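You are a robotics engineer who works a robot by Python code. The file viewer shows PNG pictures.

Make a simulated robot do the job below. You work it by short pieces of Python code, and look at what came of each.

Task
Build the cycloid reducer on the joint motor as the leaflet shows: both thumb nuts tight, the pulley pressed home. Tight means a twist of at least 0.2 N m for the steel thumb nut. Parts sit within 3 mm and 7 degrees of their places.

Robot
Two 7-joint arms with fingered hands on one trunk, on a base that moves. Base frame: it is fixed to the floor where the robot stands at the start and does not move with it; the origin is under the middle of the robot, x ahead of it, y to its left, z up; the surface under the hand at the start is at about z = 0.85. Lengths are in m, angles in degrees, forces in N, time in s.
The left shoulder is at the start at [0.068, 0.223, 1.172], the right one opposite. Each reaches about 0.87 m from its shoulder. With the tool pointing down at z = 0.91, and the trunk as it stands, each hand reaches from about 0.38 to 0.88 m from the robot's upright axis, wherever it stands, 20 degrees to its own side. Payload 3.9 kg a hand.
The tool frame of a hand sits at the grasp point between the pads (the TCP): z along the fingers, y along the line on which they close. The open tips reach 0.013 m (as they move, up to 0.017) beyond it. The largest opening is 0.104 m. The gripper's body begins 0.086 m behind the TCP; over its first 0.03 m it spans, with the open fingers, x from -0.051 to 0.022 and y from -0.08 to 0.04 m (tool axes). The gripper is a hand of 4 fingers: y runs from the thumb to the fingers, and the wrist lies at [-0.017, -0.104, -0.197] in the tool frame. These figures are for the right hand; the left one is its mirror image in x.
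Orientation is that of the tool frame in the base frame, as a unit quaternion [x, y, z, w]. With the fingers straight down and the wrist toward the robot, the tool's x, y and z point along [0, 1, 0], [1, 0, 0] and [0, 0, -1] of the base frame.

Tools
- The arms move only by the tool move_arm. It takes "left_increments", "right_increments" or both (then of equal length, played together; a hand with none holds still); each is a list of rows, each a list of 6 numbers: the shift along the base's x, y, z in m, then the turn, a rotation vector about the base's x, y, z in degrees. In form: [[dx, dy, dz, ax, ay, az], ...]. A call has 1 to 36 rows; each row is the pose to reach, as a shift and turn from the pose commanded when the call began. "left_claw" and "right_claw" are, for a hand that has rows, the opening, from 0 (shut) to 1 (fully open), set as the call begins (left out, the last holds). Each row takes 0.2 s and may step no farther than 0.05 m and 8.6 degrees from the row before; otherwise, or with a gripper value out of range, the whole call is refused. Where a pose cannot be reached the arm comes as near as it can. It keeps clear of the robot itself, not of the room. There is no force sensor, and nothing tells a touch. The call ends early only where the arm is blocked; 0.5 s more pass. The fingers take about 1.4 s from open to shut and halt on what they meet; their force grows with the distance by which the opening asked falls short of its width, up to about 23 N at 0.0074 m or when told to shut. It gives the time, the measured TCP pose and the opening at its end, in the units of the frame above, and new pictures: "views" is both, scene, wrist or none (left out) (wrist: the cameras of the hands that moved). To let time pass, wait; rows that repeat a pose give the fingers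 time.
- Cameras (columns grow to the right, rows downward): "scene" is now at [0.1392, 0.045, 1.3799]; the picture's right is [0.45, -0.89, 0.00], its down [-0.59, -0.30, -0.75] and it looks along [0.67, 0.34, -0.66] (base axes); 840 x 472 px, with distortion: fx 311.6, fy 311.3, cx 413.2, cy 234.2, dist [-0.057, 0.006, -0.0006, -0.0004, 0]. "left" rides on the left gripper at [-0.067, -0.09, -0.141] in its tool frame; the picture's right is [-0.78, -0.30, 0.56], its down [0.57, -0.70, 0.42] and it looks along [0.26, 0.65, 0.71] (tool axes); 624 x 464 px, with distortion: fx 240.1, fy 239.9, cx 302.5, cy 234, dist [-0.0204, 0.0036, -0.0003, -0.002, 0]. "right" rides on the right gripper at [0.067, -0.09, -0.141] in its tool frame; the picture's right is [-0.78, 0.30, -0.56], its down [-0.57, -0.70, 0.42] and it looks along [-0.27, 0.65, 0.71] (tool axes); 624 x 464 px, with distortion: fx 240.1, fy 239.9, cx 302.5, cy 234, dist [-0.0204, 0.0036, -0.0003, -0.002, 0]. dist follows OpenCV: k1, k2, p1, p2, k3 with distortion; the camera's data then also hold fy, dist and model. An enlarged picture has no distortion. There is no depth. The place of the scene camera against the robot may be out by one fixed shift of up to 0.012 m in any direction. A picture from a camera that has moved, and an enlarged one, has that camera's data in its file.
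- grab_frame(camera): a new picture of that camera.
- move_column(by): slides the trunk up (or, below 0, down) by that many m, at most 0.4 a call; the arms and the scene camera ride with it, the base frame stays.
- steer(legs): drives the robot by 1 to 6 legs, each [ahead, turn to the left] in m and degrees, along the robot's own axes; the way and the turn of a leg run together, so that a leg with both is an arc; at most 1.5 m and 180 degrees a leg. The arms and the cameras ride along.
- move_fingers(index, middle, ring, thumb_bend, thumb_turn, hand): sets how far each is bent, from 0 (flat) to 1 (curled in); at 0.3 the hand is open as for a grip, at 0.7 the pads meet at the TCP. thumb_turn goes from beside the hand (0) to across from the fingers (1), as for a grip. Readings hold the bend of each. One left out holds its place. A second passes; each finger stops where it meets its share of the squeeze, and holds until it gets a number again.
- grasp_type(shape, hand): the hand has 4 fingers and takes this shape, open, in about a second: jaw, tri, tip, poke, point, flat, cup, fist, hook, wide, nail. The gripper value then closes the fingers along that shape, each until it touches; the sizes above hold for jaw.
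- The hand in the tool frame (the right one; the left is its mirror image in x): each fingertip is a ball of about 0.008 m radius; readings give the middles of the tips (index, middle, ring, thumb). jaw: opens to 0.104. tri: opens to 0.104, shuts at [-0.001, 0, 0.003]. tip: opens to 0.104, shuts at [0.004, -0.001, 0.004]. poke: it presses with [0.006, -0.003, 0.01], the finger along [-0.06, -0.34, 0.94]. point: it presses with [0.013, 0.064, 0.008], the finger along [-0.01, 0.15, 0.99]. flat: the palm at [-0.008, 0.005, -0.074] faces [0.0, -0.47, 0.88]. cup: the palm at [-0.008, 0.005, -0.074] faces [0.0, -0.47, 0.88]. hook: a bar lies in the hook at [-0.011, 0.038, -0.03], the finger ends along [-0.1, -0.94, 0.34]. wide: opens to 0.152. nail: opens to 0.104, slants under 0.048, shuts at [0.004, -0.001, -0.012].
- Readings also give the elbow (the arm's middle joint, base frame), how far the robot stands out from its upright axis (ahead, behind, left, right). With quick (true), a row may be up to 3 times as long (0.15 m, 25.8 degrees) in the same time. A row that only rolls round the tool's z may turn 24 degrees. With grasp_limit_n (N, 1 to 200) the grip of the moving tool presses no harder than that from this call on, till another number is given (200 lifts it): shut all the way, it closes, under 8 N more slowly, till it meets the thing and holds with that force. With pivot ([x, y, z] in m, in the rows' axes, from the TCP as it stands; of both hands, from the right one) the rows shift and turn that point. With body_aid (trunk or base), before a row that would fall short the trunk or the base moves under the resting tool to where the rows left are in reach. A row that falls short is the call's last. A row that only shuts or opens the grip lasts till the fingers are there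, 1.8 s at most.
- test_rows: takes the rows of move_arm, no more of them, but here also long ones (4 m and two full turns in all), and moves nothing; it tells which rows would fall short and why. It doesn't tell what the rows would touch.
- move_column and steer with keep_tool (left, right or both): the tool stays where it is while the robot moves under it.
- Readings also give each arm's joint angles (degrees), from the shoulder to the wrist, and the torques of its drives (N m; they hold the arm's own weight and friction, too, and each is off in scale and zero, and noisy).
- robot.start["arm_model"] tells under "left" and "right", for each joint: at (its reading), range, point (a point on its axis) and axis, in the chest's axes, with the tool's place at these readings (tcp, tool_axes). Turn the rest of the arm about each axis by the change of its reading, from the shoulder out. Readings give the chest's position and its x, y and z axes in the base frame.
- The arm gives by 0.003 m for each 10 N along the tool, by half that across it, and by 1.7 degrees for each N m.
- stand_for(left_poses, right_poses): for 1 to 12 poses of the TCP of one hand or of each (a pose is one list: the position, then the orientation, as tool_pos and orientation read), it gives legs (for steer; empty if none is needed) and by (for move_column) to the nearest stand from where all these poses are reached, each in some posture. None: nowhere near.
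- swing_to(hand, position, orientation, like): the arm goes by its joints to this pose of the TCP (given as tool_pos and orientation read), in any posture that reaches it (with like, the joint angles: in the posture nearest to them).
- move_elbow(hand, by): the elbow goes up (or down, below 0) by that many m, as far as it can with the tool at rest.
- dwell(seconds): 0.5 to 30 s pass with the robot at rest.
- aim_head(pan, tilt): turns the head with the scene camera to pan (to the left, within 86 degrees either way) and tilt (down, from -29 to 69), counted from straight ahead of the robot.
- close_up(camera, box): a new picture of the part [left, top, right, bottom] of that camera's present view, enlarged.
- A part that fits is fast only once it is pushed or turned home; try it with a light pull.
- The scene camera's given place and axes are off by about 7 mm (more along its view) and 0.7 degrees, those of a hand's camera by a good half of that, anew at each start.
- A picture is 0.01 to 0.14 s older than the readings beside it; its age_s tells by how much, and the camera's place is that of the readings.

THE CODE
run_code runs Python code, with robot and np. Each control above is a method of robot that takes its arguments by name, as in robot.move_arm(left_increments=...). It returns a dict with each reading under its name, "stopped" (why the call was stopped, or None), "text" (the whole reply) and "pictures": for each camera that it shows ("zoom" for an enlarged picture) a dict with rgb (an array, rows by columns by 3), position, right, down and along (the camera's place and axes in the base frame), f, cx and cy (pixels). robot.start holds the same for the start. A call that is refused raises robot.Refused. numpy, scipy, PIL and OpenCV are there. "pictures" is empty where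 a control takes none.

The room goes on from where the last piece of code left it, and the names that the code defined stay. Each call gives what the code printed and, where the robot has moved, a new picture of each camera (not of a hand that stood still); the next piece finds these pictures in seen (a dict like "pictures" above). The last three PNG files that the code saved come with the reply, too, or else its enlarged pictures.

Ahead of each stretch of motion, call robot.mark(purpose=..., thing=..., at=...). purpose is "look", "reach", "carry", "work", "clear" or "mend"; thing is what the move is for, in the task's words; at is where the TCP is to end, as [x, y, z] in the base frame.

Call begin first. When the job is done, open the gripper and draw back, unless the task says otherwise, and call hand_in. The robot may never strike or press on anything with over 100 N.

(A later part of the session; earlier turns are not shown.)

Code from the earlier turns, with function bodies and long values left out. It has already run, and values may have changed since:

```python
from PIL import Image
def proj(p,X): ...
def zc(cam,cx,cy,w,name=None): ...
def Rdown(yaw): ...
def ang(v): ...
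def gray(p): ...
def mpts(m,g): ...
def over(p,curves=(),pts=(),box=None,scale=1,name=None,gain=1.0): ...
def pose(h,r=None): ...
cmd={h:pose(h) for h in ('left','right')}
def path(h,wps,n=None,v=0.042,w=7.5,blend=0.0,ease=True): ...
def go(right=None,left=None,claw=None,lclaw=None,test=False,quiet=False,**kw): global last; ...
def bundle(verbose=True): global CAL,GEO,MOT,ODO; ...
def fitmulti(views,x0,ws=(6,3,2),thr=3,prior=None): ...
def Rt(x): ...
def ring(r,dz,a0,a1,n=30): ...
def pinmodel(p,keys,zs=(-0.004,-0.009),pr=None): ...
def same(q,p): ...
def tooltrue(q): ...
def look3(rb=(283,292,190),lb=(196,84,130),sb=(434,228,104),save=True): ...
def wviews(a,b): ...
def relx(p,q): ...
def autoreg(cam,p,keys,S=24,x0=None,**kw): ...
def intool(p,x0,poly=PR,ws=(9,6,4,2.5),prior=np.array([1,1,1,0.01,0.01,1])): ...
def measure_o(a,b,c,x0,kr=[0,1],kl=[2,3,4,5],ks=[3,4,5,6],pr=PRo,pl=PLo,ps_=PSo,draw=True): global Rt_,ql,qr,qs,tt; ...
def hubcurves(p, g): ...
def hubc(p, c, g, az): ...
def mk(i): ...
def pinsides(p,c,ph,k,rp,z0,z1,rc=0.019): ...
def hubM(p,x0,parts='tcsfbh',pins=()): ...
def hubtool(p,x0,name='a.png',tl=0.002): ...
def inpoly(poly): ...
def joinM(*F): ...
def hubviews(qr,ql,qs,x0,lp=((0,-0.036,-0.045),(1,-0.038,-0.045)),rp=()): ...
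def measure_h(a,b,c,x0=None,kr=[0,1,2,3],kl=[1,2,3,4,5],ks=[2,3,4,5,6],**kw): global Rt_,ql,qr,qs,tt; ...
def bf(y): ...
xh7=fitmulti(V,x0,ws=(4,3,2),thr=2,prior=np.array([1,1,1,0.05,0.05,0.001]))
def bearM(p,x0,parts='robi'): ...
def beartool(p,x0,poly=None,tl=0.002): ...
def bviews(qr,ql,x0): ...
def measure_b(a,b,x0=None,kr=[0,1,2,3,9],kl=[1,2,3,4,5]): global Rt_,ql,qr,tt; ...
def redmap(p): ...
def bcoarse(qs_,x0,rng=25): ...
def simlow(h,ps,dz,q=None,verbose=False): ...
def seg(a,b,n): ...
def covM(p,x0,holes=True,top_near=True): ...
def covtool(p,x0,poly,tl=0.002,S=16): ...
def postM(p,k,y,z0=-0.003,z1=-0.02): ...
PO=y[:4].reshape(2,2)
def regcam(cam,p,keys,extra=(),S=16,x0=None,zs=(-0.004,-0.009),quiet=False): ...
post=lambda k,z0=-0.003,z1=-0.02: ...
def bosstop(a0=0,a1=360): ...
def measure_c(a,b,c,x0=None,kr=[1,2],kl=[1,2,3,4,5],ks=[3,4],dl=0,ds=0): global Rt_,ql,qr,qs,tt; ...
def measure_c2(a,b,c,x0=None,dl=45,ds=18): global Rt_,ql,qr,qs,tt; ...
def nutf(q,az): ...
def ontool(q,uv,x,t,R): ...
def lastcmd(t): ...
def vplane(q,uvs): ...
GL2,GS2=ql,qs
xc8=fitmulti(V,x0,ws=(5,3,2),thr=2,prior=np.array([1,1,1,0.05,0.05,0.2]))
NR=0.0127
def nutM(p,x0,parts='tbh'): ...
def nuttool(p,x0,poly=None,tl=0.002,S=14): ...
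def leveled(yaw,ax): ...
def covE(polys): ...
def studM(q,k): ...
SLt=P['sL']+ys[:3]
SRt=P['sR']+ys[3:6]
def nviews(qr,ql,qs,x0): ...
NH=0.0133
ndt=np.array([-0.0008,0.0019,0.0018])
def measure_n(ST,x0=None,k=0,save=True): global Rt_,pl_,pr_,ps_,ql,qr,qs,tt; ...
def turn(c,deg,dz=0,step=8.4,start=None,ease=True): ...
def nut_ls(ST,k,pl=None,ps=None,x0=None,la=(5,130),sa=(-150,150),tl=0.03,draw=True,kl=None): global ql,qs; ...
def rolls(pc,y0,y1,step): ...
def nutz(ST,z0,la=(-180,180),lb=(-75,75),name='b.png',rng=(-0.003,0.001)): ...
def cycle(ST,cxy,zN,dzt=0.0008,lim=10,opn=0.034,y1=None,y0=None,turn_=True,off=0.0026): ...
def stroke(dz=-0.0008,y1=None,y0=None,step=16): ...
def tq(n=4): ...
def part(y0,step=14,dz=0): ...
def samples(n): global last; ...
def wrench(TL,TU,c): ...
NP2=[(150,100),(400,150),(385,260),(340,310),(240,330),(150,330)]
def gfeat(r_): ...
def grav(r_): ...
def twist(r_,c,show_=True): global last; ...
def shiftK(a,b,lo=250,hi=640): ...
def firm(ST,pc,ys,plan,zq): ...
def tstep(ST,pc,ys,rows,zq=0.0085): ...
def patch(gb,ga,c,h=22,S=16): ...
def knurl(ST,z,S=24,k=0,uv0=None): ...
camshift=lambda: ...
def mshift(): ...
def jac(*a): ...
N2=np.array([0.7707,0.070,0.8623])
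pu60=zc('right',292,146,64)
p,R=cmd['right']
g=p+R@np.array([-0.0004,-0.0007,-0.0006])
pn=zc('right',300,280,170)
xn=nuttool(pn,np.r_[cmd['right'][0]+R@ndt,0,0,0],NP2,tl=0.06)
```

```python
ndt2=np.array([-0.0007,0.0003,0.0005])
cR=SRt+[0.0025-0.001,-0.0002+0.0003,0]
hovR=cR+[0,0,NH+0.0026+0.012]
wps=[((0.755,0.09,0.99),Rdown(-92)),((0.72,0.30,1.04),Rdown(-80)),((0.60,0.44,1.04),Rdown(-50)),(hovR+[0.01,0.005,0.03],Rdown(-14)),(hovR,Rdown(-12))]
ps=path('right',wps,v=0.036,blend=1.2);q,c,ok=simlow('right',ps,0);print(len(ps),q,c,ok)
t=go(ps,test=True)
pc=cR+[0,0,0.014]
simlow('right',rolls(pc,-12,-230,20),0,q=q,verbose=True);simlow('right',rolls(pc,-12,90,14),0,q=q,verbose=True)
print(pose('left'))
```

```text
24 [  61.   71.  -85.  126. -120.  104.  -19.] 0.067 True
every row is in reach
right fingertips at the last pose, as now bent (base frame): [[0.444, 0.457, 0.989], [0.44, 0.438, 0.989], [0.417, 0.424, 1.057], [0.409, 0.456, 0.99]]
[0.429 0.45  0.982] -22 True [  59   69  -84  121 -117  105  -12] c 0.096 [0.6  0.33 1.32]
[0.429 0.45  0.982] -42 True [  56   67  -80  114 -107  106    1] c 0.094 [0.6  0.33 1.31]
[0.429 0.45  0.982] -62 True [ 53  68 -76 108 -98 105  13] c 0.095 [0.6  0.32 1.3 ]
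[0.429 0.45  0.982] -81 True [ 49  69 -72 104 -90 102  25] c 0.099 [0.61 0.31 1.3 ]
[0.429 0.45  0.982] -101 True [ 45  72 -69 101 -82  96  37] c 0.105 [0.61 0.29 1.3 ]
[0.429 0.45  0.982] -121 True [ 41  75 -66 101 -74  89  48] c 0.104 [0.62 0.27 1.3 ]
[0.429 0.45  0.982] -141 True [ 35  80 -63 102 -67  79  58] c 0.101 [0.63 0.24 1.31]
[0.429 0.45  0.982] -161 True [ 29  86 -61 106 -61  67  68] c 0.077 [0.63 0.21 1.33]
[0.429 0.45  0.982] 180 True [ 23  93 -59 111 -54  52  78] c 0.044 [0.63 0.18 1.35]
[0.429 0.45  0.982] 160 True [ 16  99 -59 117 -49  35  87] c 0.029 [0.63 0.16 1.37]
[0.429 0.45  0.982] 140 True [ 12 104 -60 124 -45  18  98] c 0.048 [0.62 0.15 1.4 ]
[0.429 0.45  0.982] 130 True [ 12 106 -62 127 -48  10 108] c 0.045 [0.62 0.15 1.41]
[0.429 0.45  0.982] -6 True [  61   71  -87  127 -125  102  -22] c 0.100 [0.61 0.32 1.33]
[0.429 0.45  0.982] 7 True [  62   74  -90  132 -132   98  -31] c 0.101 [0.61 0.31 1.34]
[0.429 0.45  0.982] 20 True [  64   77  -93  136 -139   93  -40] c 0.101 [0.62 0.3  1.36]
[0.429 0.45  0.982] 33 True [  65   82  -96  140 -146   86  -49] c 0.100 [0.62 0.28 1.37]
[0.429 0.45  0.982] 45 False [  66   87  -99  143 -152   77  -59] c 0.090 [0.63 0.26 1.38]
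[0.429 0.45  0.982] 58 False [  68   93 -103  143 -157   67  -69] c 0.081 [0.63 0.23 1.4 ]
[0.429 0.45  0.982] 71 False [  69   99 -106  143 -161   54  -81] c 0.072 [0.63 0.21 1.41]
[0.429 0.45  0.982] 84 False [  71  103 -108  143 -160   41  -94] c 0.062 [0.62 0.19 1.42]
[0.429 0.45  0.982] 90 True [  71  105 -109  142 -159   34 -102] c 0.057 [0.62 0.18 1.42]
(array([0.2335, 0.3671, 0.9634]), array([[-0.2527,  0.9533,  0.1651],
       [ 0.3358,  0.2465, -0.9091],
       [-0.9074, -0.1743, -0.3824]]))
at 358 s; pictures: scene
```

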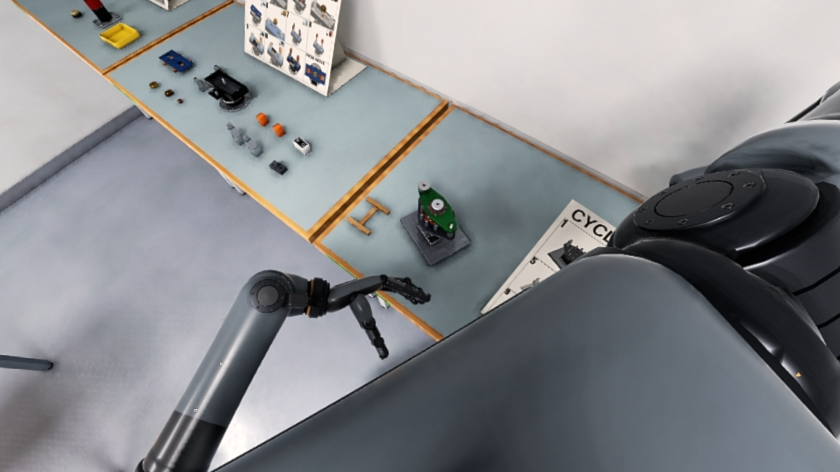

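```python
robot.mark(purpose='carry',thing='second thumb nut',at=hovR.tolist())
wps=[((0.765,0.08,0.99),Rdown(-92)),((0.72,0.30,1.04),Rdown(-80)),((0.60,0.44,1.04),Rdown(-58)),(hovR+[0.01,0.005,0.03],Rdown(-43)),(hovR,Rdown(-42))]
ps=path('right',wps,v=0.036,blend=1.2);q,c,ok=simlow('right',ps,0);print(len(ps),q,c,ok)
r=go(ps)
pr_,pl_,ps2=look3(rb=(300,300,170),lb=(222,82,150),sb=(440,215,120),save=False)
over(pr_,name='a.png',gain=1.5,scale=1.5);over(pl_,name='b.png',gain=1.5,scale=1.5);over(ps2,name='c.png',gain=1.3,scale=1.2)
```

```text
24 [  60.   69.  -83.  115. -104.  105.    2.] 0.067 True
["right joints allow a turn about the tool's z of: [190.0, -90.0]"]
right t=362.9 [0.4293 0.4537 0.9908] yaw -42.4 err mm [-0.2  3.3 -4.8] deg [ 0.   0.  -0.4] w 0.0179 elbow [0.5973, 0.3369, 1.3325] H 1.3502
  q [62.2, 68.1, -85.5, 114.4, -103.7, 103.3, 2.2] tq [11.22, 5.42, 6.27, 0.82, 0.8, 0.91, 0.11]
  tips [[0.0084, 0.0151, 0.0042], [-0.0108, 0.0151, 0.004], [-0.0306, -0.0057, -0.064], [-0.0003, -0.0204, 0.0032]] [0.65, 0.64, 1.0, 0.62, 1.0]
at 363 s; pictures: scene, right, a.png, b.png, c.png
```

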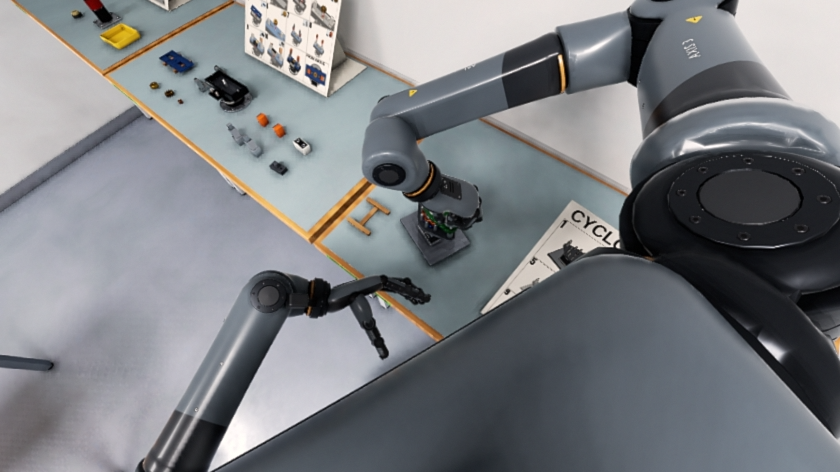

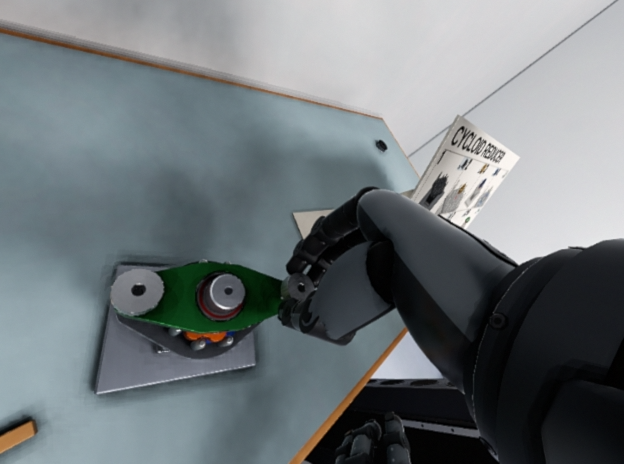

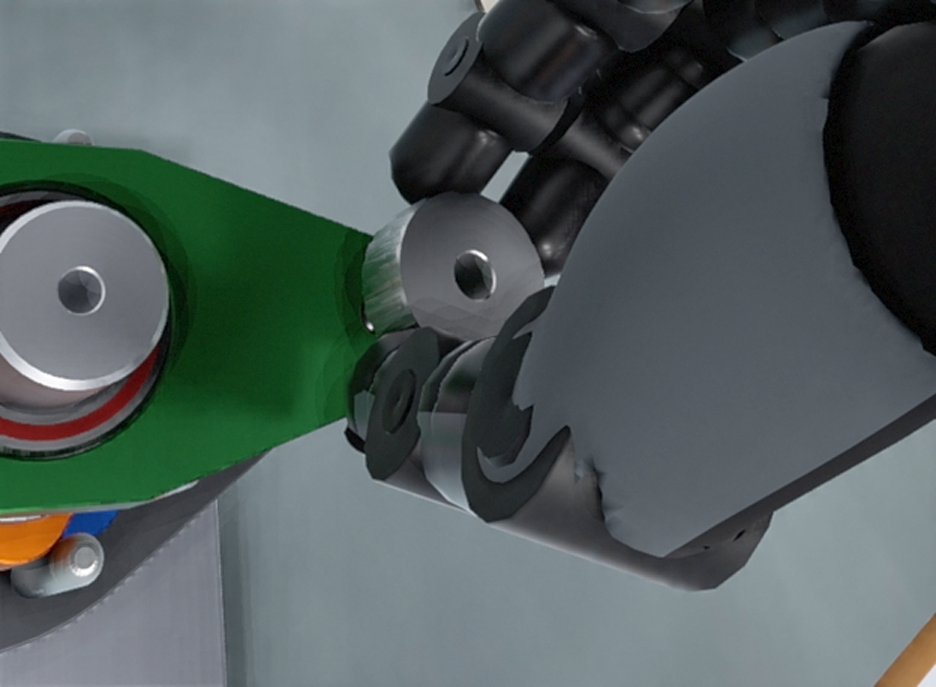

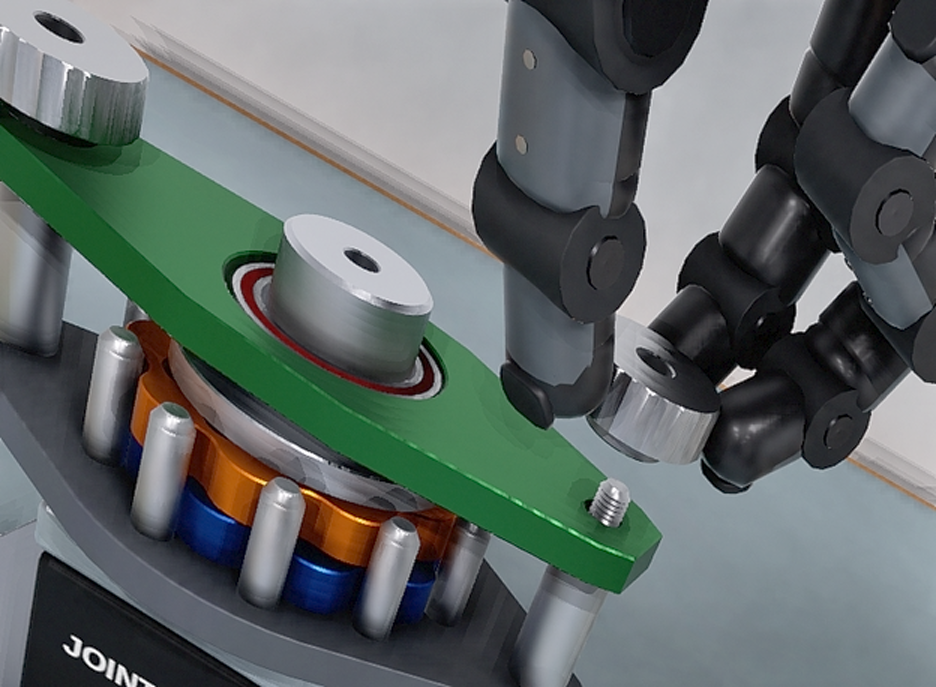

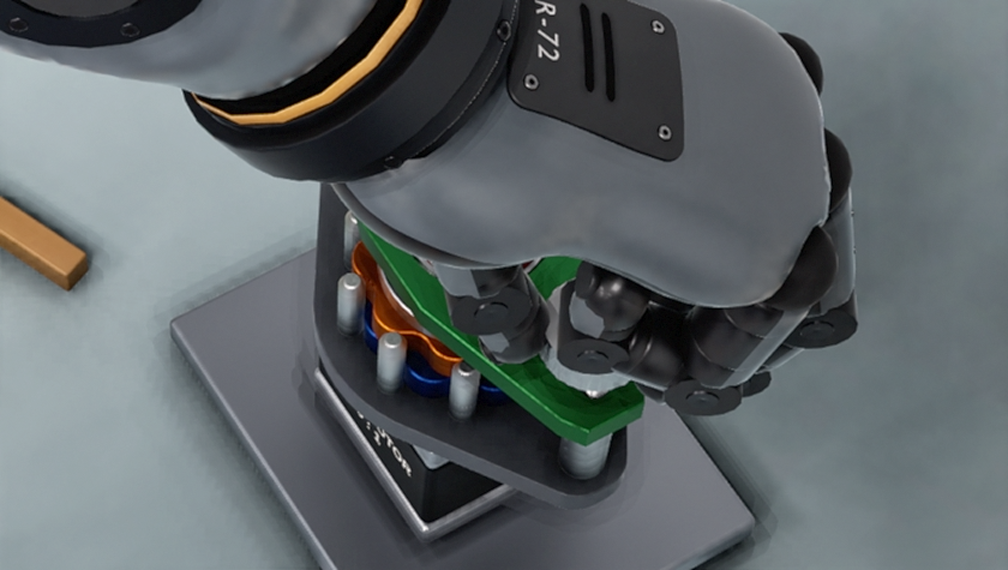

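```python
print(PO,SRt,SLt,xc8,xh7)
def nut1top(a0=0,a1=360): return lambda q:ring(NR,0,a0,a1,40)(np.r_[SLt+[0,0,0.00847],0,0,0])
def regL(pl,S=24):
    q=regcam('left',pl,[1,2,3,4],[post(0,-0.012,-0.022),bosstop()],S=S,x0=relx(pl,GL2),quiet=True)
    return regcam('left',pl,[1,2,3,4],[post(0,-0.012,-0.022),post(1,-0.014,-0.020),bosstop()],S=2,x0=relx(pl,q))
pl_=zc('left',200,72,160);ql=regL(pl_)
pr_=zc('right',215,300,240)
qr=regcam('right',pr_,[],[bosstop(),nut1top(),covE([[(150,60),(470,60),(470,380),(150,380)]])],S=20)
over(qr,[(qr['regX'],2),(pinmodel(qr,range(10),(-0.004,-0.009))[0],1)],name='a.png',gain=1.5,scale=1.6)
u=proj(dict(ql,f=240.1,cx=302.5,cy=234),SRt+[0,0,0.01]);print(u)
zl=same(ql,zc('left',u[0],u[1],64))
over(zl,[ring(0.003,0,0,360,20)(np.r_[SRt,0,0,0])[0],(ring(0.003,-0.003,0,360,20)(np.r_[SRt,0,0,0])[0],1)],name='b.png',gain=1.4,scale=1.6)
```

```text
[[ 0.0001  0.0002]
 [ 0.     -0.0001]] [0.428  0.4503 0.9677] [0.4493 0.5535 0.9674] [ 0.439   0.5019  0.9621  0.0036 -0.006   1.3695] [ 0.4387  0.5018  0.974   0.0032 -0.0117  2.7447]
left shift [0. 0.] dx [-3.7 -0.7  0.5 -5.   6.9 12.8] n 206 med 0.25
right shift [1. 0.] dx [-1.   0.6  1.1  0.3  2.   4.4] n 146 med 0.58
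[249.7145  95.6017]
at 363 s; pictures: a.png, b.png
```

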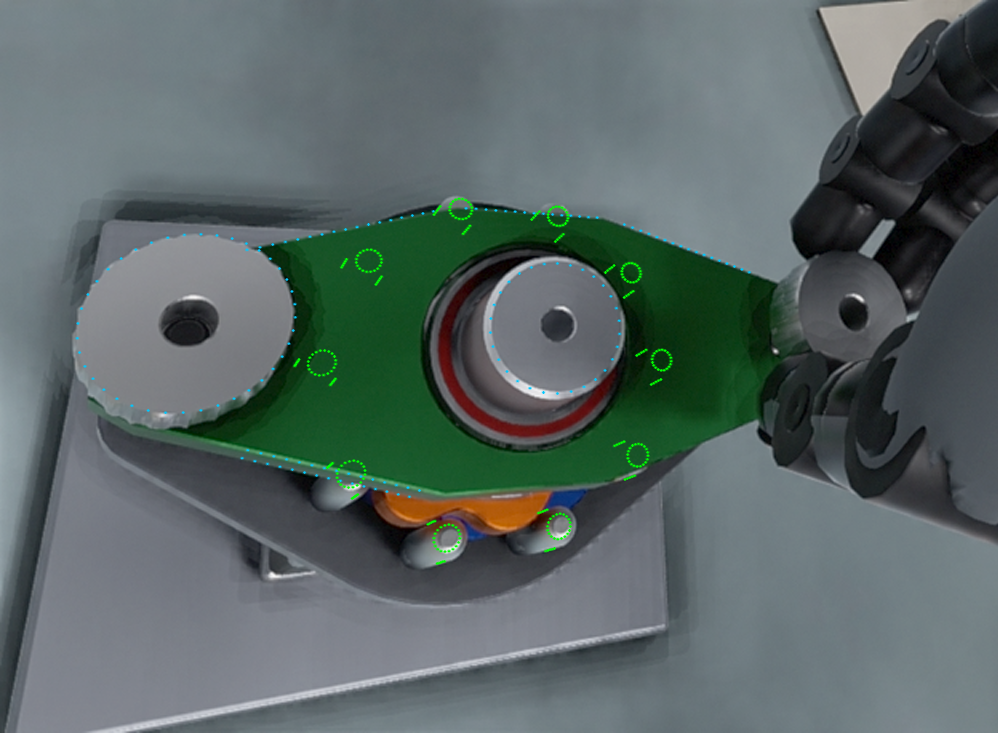

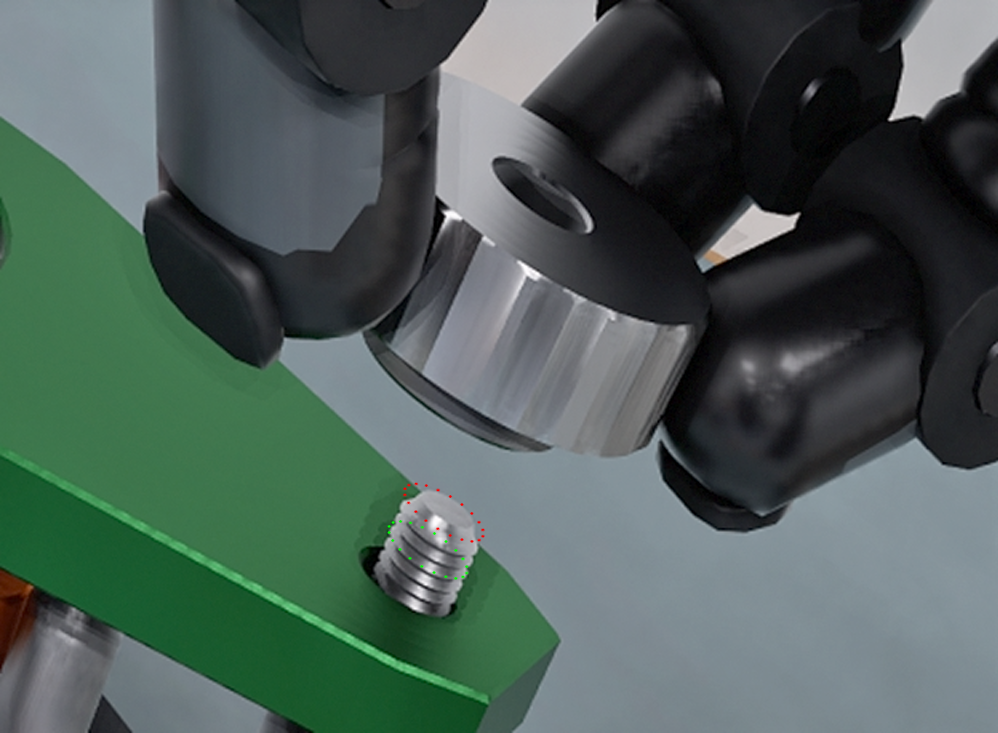

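```python
P=mpts(MOT,GEO);print({k:(proj(qr,P['p%d'%k])*1.6).round().tolist() for k in range(10)})
def regR(pins=(2,3),S=20,box=(215,300,240),poly=[(150,60),(470,60),(470,380),(150,380)]):
    p=zc('right',*box);q=regcam('right',p,list(pins),[bosstop(),nut1top(),covE([poly])],S=S,zs=(-0.003,-0.007));return q
qr=regR()
def meas2(qr,ql,x0=None,la=(-30,130),lb=(-50,70),tl=0.05,ST=SRt):
    tt,Rt_=tooltrue(qr);print('tool true - cmd',((tt-cmd['right'][0])*1000).round(1))
    if x0 is None:x0=np.r_[tt+Rt_@ndt2,0,0,0]
    zr=same(qr,zc('right',298,290,80));u=proj(dict(ql,f=240.1,cx=302.5,cy=234),x0[:3]-[0,0,0.007]);zl=same(ql,zc('left',u[0],u[1],64))
    ar,al=[ang(q['position']-x0[:3]) for q in (qr,ql)]
    V=[(zr,joinM(ring(NR,0,ar-170,ar+30,36),ring(0.0034,0,0,360,20),ring(NR,-0.0101,ar-65,ar+10,14))),
       (zl,joinM(ring(NR,0,al+la[0],al+la[1],30),ring(0.0034,0,0,360,20),ring(NR,-0.0098,al+lb[0],al+lb[1],20)))]
    x=fitmulti(V,x0,ws=(12,8,5,3,2),thr=2,prior=np.array([1,1,1,tl,tl,0.001]))
    nb=x[:3]+Rt(x)@[0,0,-NH];print('top-stud',((x[:3]-ST)*1000).round(2),'bottom-stud',((nb-ST)*1000).round(2),'tilt',np.degrees(x[3:5]).round(2),'in tool',(Rt_.T@(x[:3]-tt)*1000).round(2))
    for (q,M),nm in zip(V,('a.png','b.png')):over(q,[M(x)[0],(ring(0.008,-NH,0,360,30)(x)[0],1),(ring(0.003,0,0,360,20)(np.r_[ST,0,0,0])[0],2)],scale=1.5,name=nm,gain=1.5)
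    return x,nb
xn,nb=meas2(qr,ql)
over(qr,[(qr['regX'],2)],name='c.png',gain=1.5,scale=1.6);
```

```text
{0: [321.0, 362.0], 1: [350.0, 473.0], 2: [446.0, 537.0], 3: [558.0, 526.0], 4: [637.0, 454.0], 5: [661.0, 359.0], 6: [630.0, 272.0], 7: [557.0, 215.0], 8: [460.0, 208.0], 9: [368.0, 260.0]}
right shift [1. 0.] dx [-1.   0.4  1.1  0.1  2.3  3.4] n 206 med 0.58
tool true - cmd [-1.8  2.5 -3.8]
fit [(69, 0.71), (69, 1.23)] sd [0.04 0.04 0.05 4.6  4.29 1.43]
top-stud [-1.28  1.77 23.16] bottom-stud [-1.16  1.88  9.86] tilt [ 0.46 -0.53] in tool [-1.25 -0.19  0.93]
at 363 s; pictures: a.png, b.png, c.png
```

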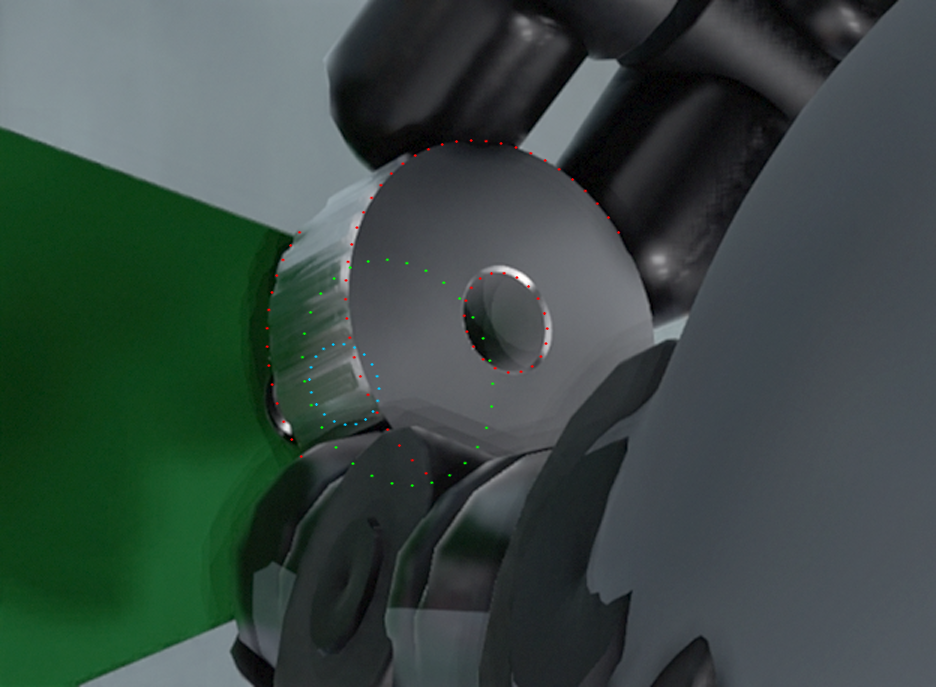

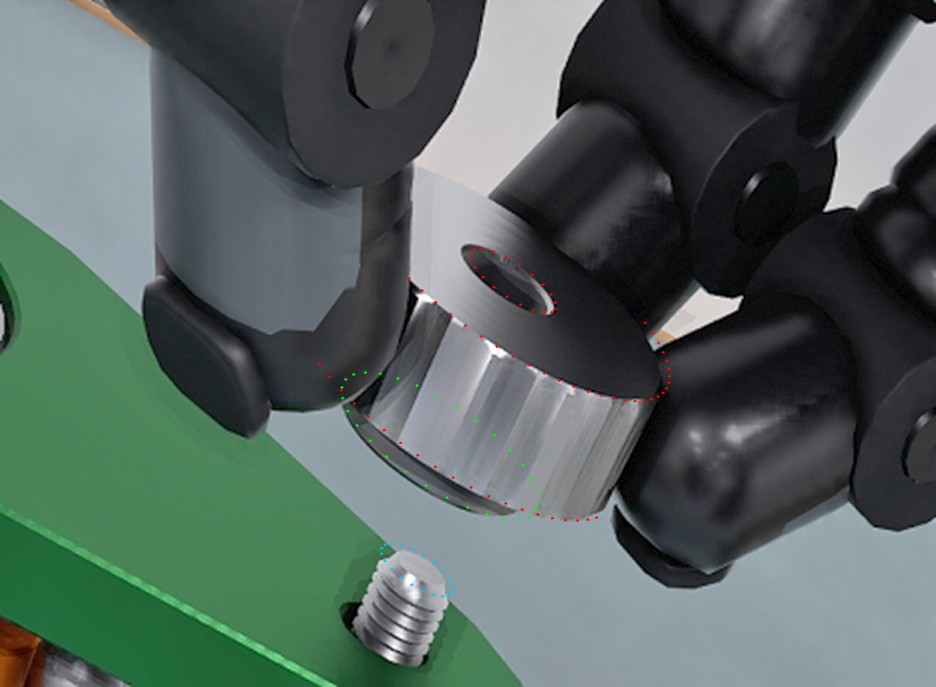

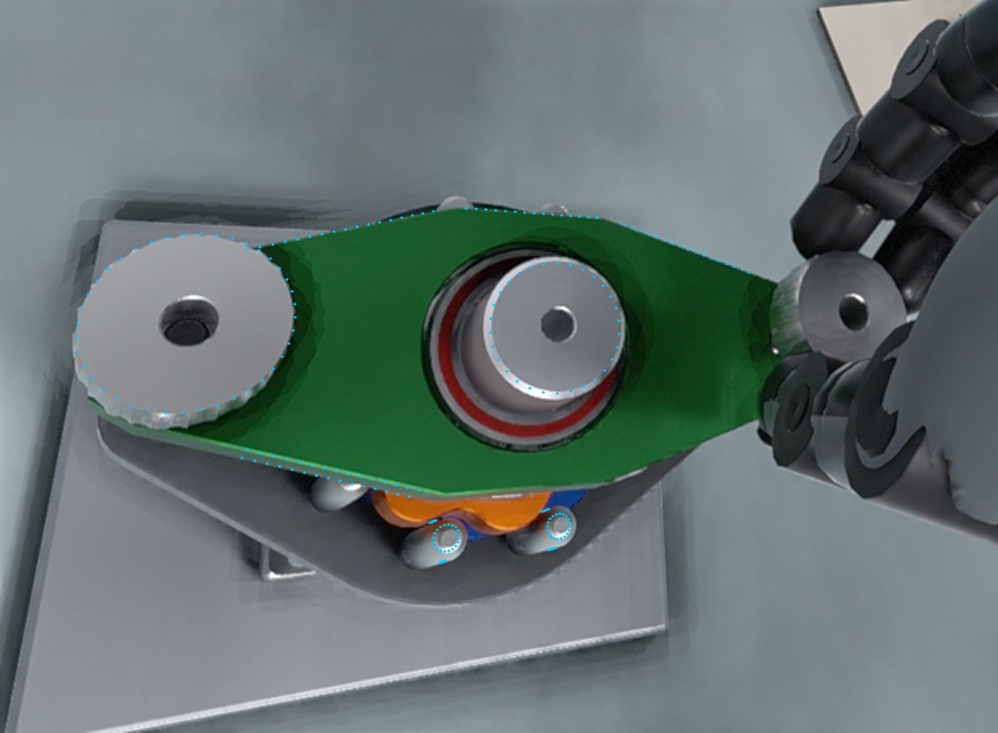

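```python
p,R=cmd['right'];g=p+np.array([0.0012,-0.0021,-0.0084])
robot.mark(purpose='carry',thing='second thumb nut',at=g.tolist())
r=go([(p+(g-p)*np.array([0.6,0.6,0.35]),R),(p+(g-p)*np.array([1,1,0.8]),R),(g,R)])
ql=regL(zc('left',200,72,160));qr=regR()
xn,nb=meas2(qr,ql)
```

```text
["right joints allow a turn about the tool's z of: [190.0, -90.0]"]
right t=363.8 [0.4292 0.4518 0.9844] yaw -42.4 err mm [-1.5  3.5 -2.8] deg [ 0.   0.  -0.4] w 0.0179 elbow [0.5992, 0.339, 1.3279] H 1.3502
  q [61.5, 67.9, -86.0, 114.2, -104.5, 102.6, 2.4] tq [10.59, 6.46, 6.18, 1.33, 0.72, 0.74, 0.11]
  tips [[0.0084, 0.0151, 0.0042], [-0.0108, 0.0151, 0.004], [-0.0306, -0.0057, -0.064], [-0.0003, -0.0204, 0.0032]] [0.65, 0.64, 1.0, 0.62, 1.0]
left shift [0. 0.] dx [-3.7 -0.9 -0.  -6.4  7.4 12.9] n 203 med 0.22
right shift [5. 0.] dx [-1.4  0.2  0.1  0.3  0.1  0.8] n 202 med 0.51
tool true - cmd [-1.8  1.8 -3.4]
fit [(69, 0.43), (68, 1.04)] sd [0.03 0.04 0.05 4.55 4.78 1.43]
top-stud [-0.09 -0.79 15.71] bottom-stud [-0.15 -0.38  2.42] tilt [1.79 0.26] in tool [-1.1  -0.39  0.41]
at 364 s; pictures: scene, right, a.png, b.png
```

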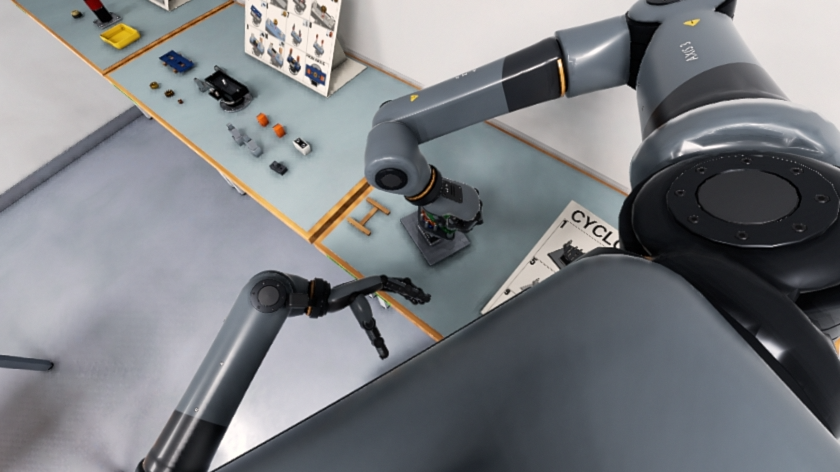

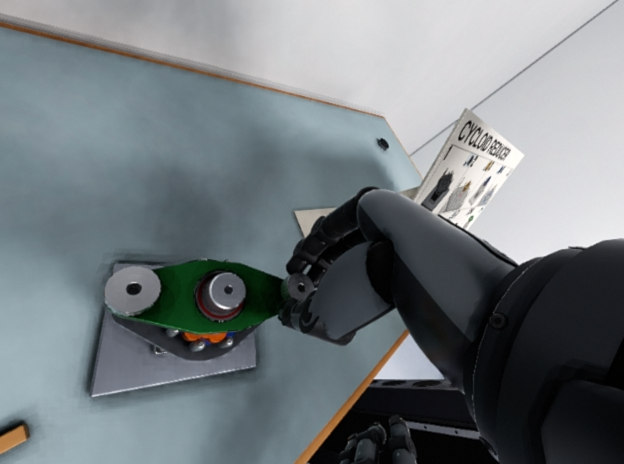

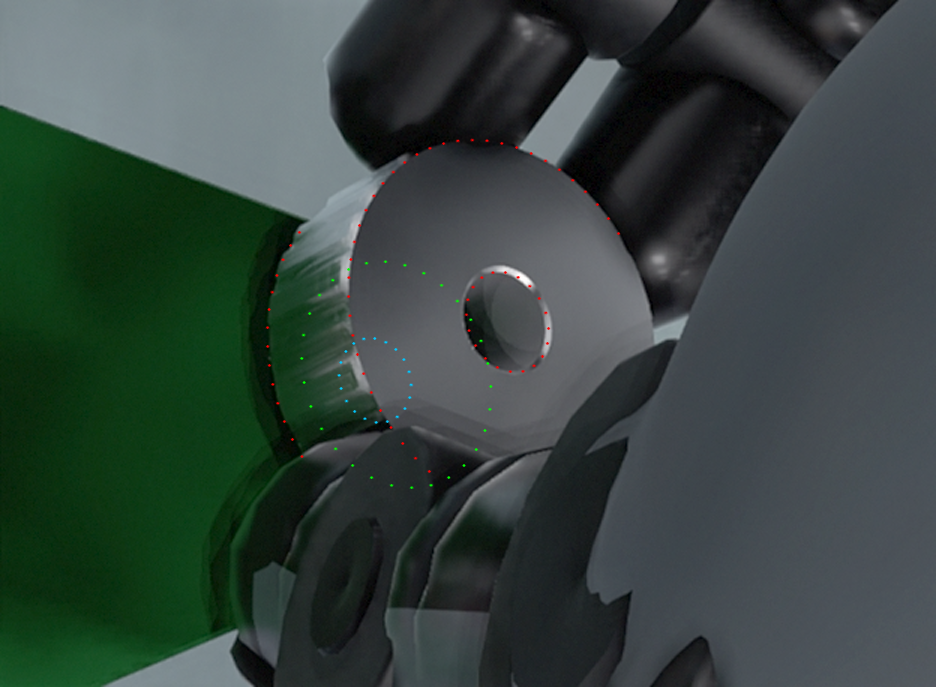

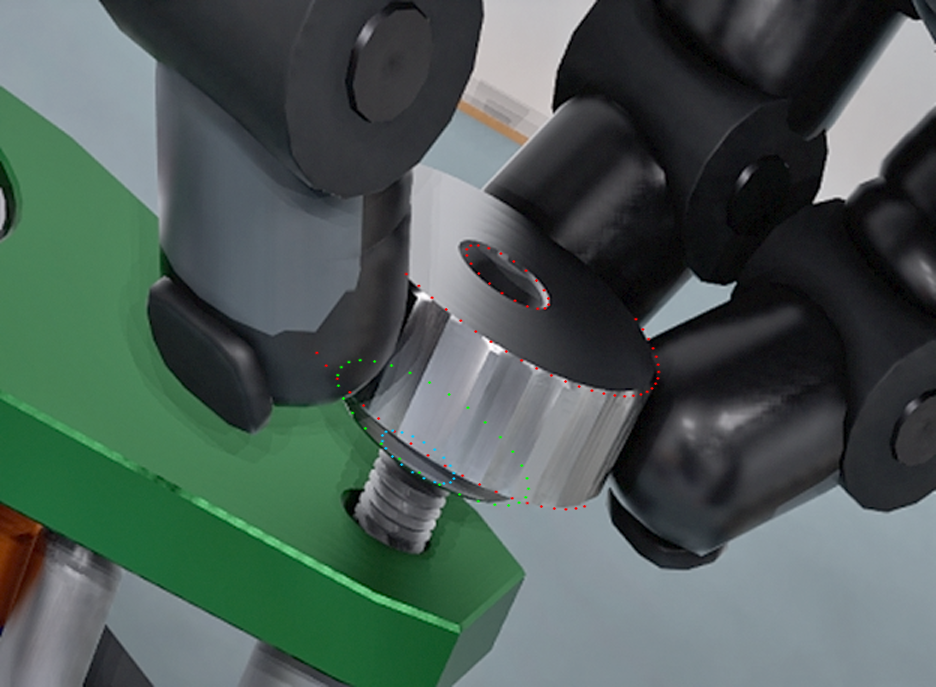

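```python
p,R=cmd['right'];g=p+np.array([0.0001,0.0003,-0.0039])
robot.mark(purpose='carry',thing='second thumb nut',at=g.tolist())
r=go([(p+(g-p)*np.array([1,1,0.4]),R),(p+(g-p)*np.array([1,1,0.75]),R),(g,R)])
ql=regL(zc('left',200,72,160));qr=regR()
xn,nb=meas2(qr,ql)
cT=g+R@np.array([-0.0011,-0.0003,0])
ps=turn(cT,72);t=go(ps,test=True)
ps2=turn(cT,-220,-0.0006,start=ps[-1]);print(len(ps),len(ps2));t=go((ps+ps2)[1::2],test=True)
```

```text
["right joints allow a turn about the tool's z of: [190.0, -90.0]"]
right t=364.5 [0.4284 0.4505 0.9822] yaw -42.4 err mm [-2.4  1.9 -1.1] deg [ 0.2 -0.1 -0.4] w 0.018 elbow [0.5981, 0.3351, 1.3263] H 1.3503
  q [61.3, 67.6, -86.1, 113.8, -104.8, 102.3, 2.4] tq [9.55, 5.02, 5.27, 1.03, 0.95, 0.24, -0.03]
  tips [[0.0084, 0.0151, 0.0042], [-0.0108, 0.0151, 0.004], [-0.0306, -0.0057, -0.064], [-0.0003, -0.0204, 0.0032]] [0.65, 0.64, 1.0, 0.62, 1.0]
left shift [0. 0.] dx [-3.7 -0.9  0.2 -6.   7.  12.6] n 201 med 0.24
right shift [2. 2.] dx [-1.1 -0.   0.8  0.6  0.8  1.1] n 200 med 0.47
tool true - cmd [-1.7  1.5 -2. ]
fit [(68, 0.51), (65, 1.08)] sd [0.04 0.05 0.05 5.44 5.41 1.43]
top-stud [ 0.65 -0.91 12.95] bottom-stud [ 0.72 -1.14 -0.35] tilt [-1.   -0.29] in tool [-0.83  0.14  0.67]
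every row is in reach
right fingertips at the last pose, as now bent (base frame): [[0.437, 0.465, 0.977], [0.446, 0.449, 0.977], [0.439, 0.422, 1.045], [0.411, 0.441, 0.978]]
10 28
every row is in reach
right fingertips at the last pose, as now bent (base frame): [[0.411, 0.443, 0.976], [0.415, 0.462, 0.976], [0.438, 0.477, 1.044], [0.447, 0.445, 0.977]]
at 365 s; pictures: scene, right, a.png, b.png
```

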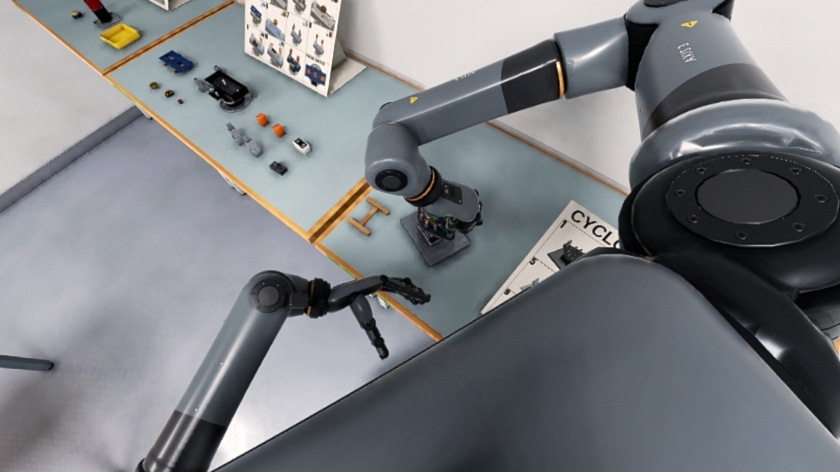

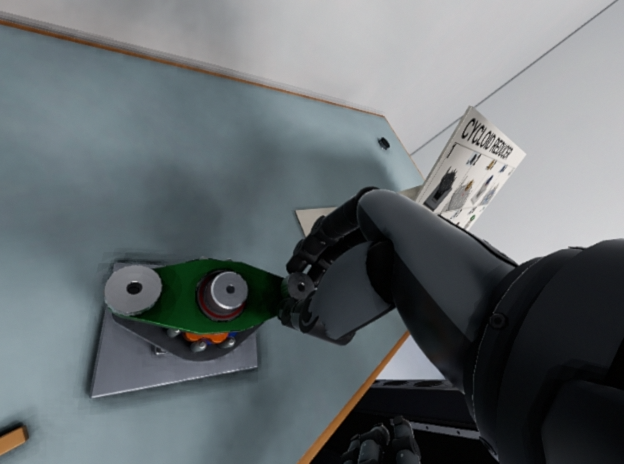

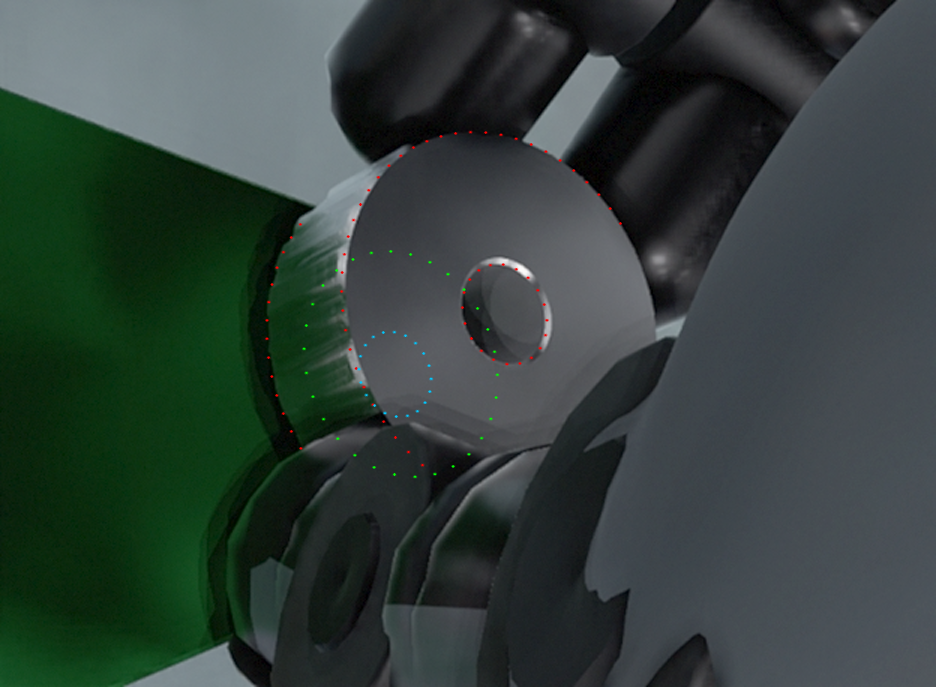

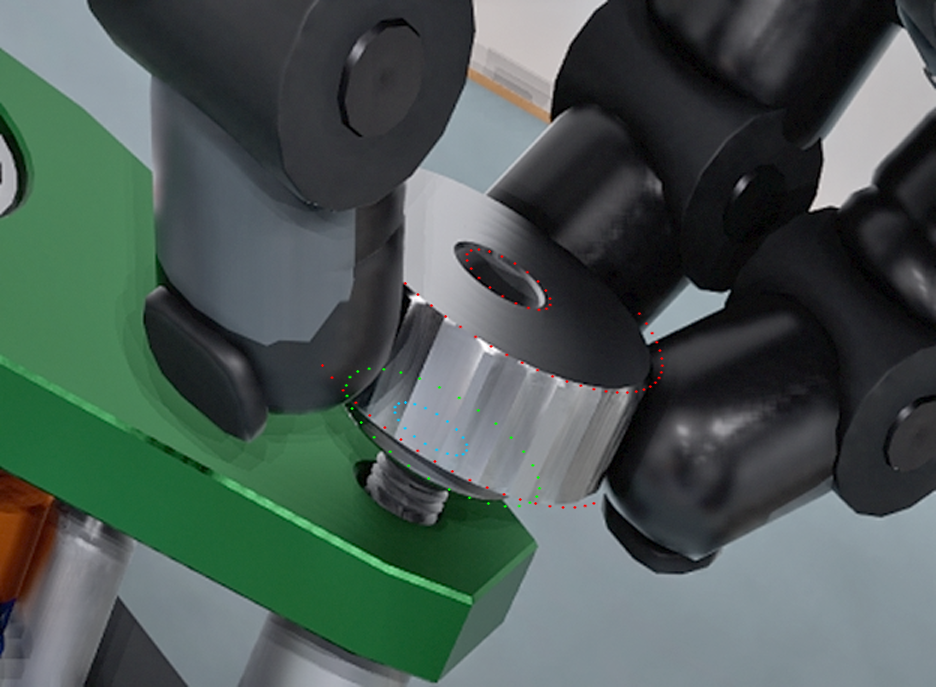

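```python
robot.mark(purpose='work',thing='second thumb nut',at=(cT-[0,0,0.0006]).tolist())
cT2=cT+[-0.0003,0.0003,0]
p,R=cmd['right'];ps=turn(cT2,65,start=(p+[-0.0003,0.0003,0],R));ps2=turn(cT2,-213,-0.0006,start=ps[-1]);print(len(ps),len(ps2))
r=go(ps+ps2)
pl_=zc('left',222,88,110);over(pl_,name='a.png',gain=1.5,scale=1.5)
ps2_=zc('scene',440,215,120);over(ps2_,name='b.png',gain=1.3,scale=1.2)
print(twist(r,SRt+[0,0,0.008]))
```

```text
9 27
["right joints allow a turn about the tool's z of: [40.0, -240.0]"]
right t=372.1 [0.4275 0.4496 0.9808] yaw 170.0 err mm [-1.6  2.3 -1.9] deg [ 0.1 -0.2  0. ] w 0.0181 elbow [0.6297, 0.1845, 1.377] H 1.3452
  q [29.8, 97.6, -71.1, 115.0, -48.7, 41.5, 79.9] tq [5.08, 10.41, 4.78, 0.77, 0.58, 0.78, 0.18]
  tips [[0.0084, 0.0151, 0.0042], [-0.0108, 0.0151, 0.004], [-0.0306, -0.0057, -0.064], [-0.0003, -0.0204, 0.0032]] [0.64, 0.65, 1.0, 0.61, 1.0]
F [-0.5 -2.5 -1.7] M [0.   0.   0.01] sd 0.06 res [-1.5 -0.6  1.9 -0.4 -0.2  0.2  0.2]
[-0.5383 -2.5121 -1.6735  0.0034  0.0009  0.0129]
at 372 s; pictures: scene, right, a.png, b.png
```

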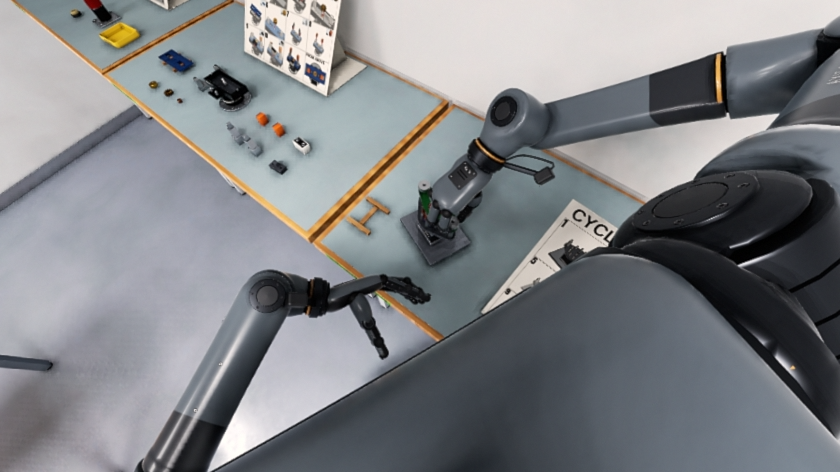

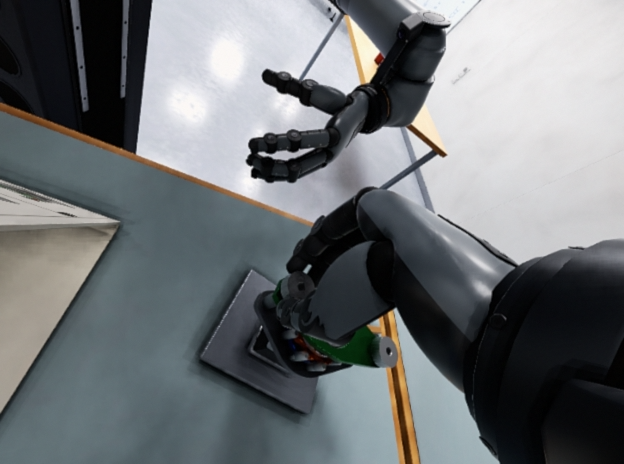

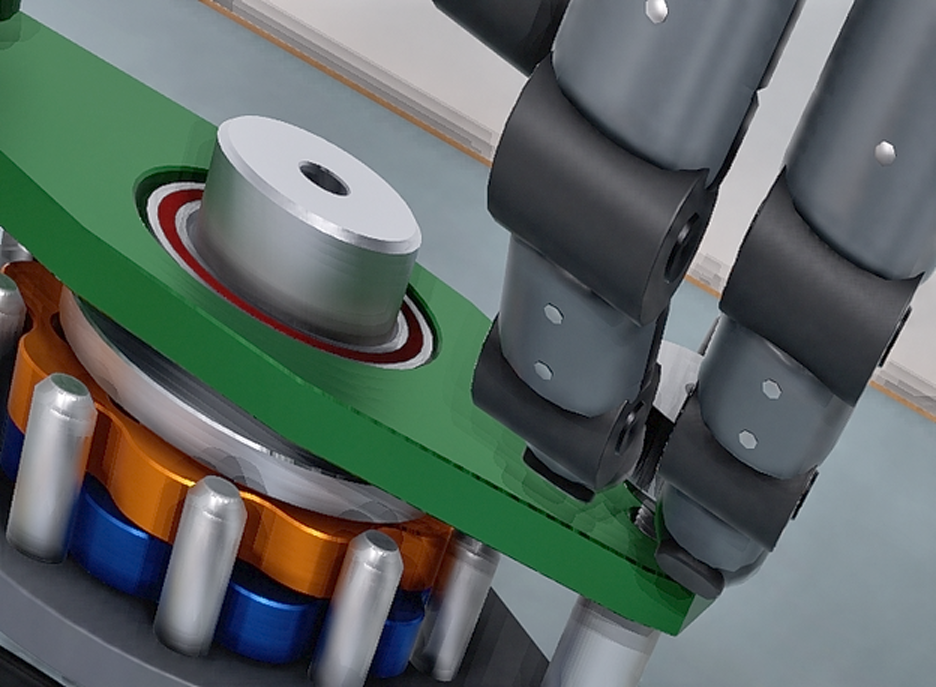

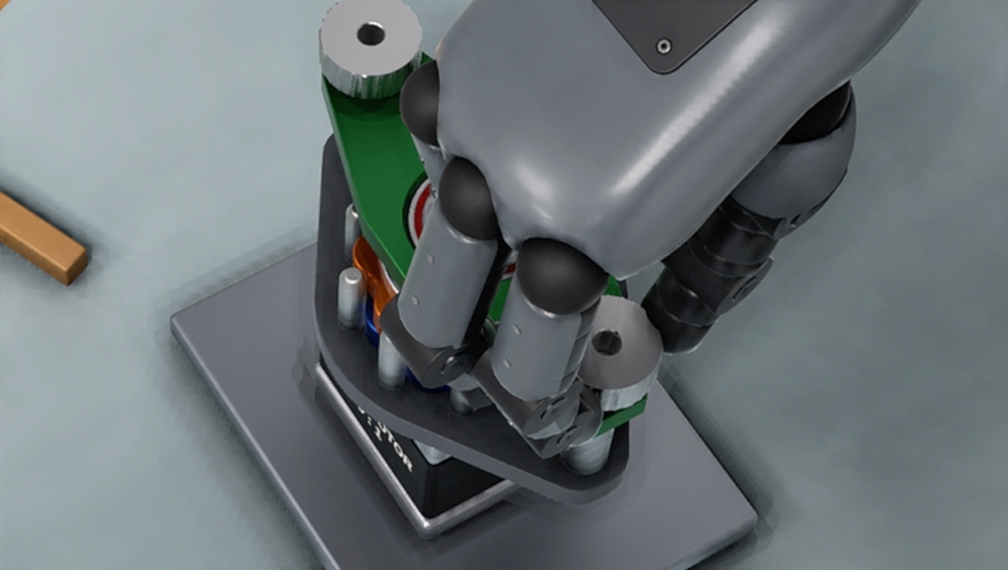

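```python
pb2=zc('scene',440,215,120);gb2=(gray(pb2)**0.6).astype(np.float32)
p,R=cmd['right'];z0=pose('right')[0]
robot.mark(purpose='work',thing='second thumb nut',at=(p+[0,0,0.003]).tolist())
r=go([(p+[0,0,0.0017],R),(p+[0,0,0.0034],R)]);w=twist(r,SRt+[0,0,0.008]);print('rise',(pose('right')[0]-z0)*1000)
pa2=zc('scene',440,215,120);ga2=(gray(pa2)**0.6).astype(np.float32)
for nm,c,h in (('nut hole',(508,285),12),('nut side',(528,325),12),('nut1',(308,30),20),('post',(488,380),14),('hand',(550,40),20)):print(nm,patch(gb2,ga2,c,h=h,S=14))
Image.fromarray(np.vstack([pb2['rgb'][180:430,350:650],pa2['rgb'][180:430,350:650]])).resize((750,1250)).save('a.png')
```

```text
["right joints allow a turn about the tool's z of: [40.0, -240.0]"]
right t=372.7 [0.4273 0.45   0.9824] yaw 170.3 err mm [-1.8  2.7 -3.7] deg [ 0.1 -0.2  0.3] w 0.0176 elbow [0.6275, 0.184, 1.3741] H 1.3451
  q [29.9, 97.7, -71.0, 115.2, -48.7, 41.7, 79.9] tq [7.6, 10.45, 6.98, 1.41, 1.32, 0.98, 0.24]
  tips [[0.0084, 0.0151, 0.0042], [-0.0108, 0.0151, 0.004], [-0.0306, -0.0057, -0.064], [-0.0003, -0.0204, 0.0032]] [0.64, 0.65, 1.0, 0.61, 1.0]
F [-0.5 -2.1  5.9] M [-0.   -0.    0.04] sd 0.06 res [-2.3  0.3  1.6  0.3  0.1 -0.1 -0.1]
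rise [-0.2  0.4  1.6]
nut hole (np.float64(0.3), np.float64(0.9), 0.99)
nut side (np.float64(0.2), np.float64(1.1), 0.99)
nut1 (np.float64(0.1), np.float64(0.5), 0.99)
post (np.float64(0.1), np.float64(-0.1), 0.99)
hand (np.float64(0.7), np.float64(-2.1), 0.98)
at 373 s; pictures: scene, a.png
```

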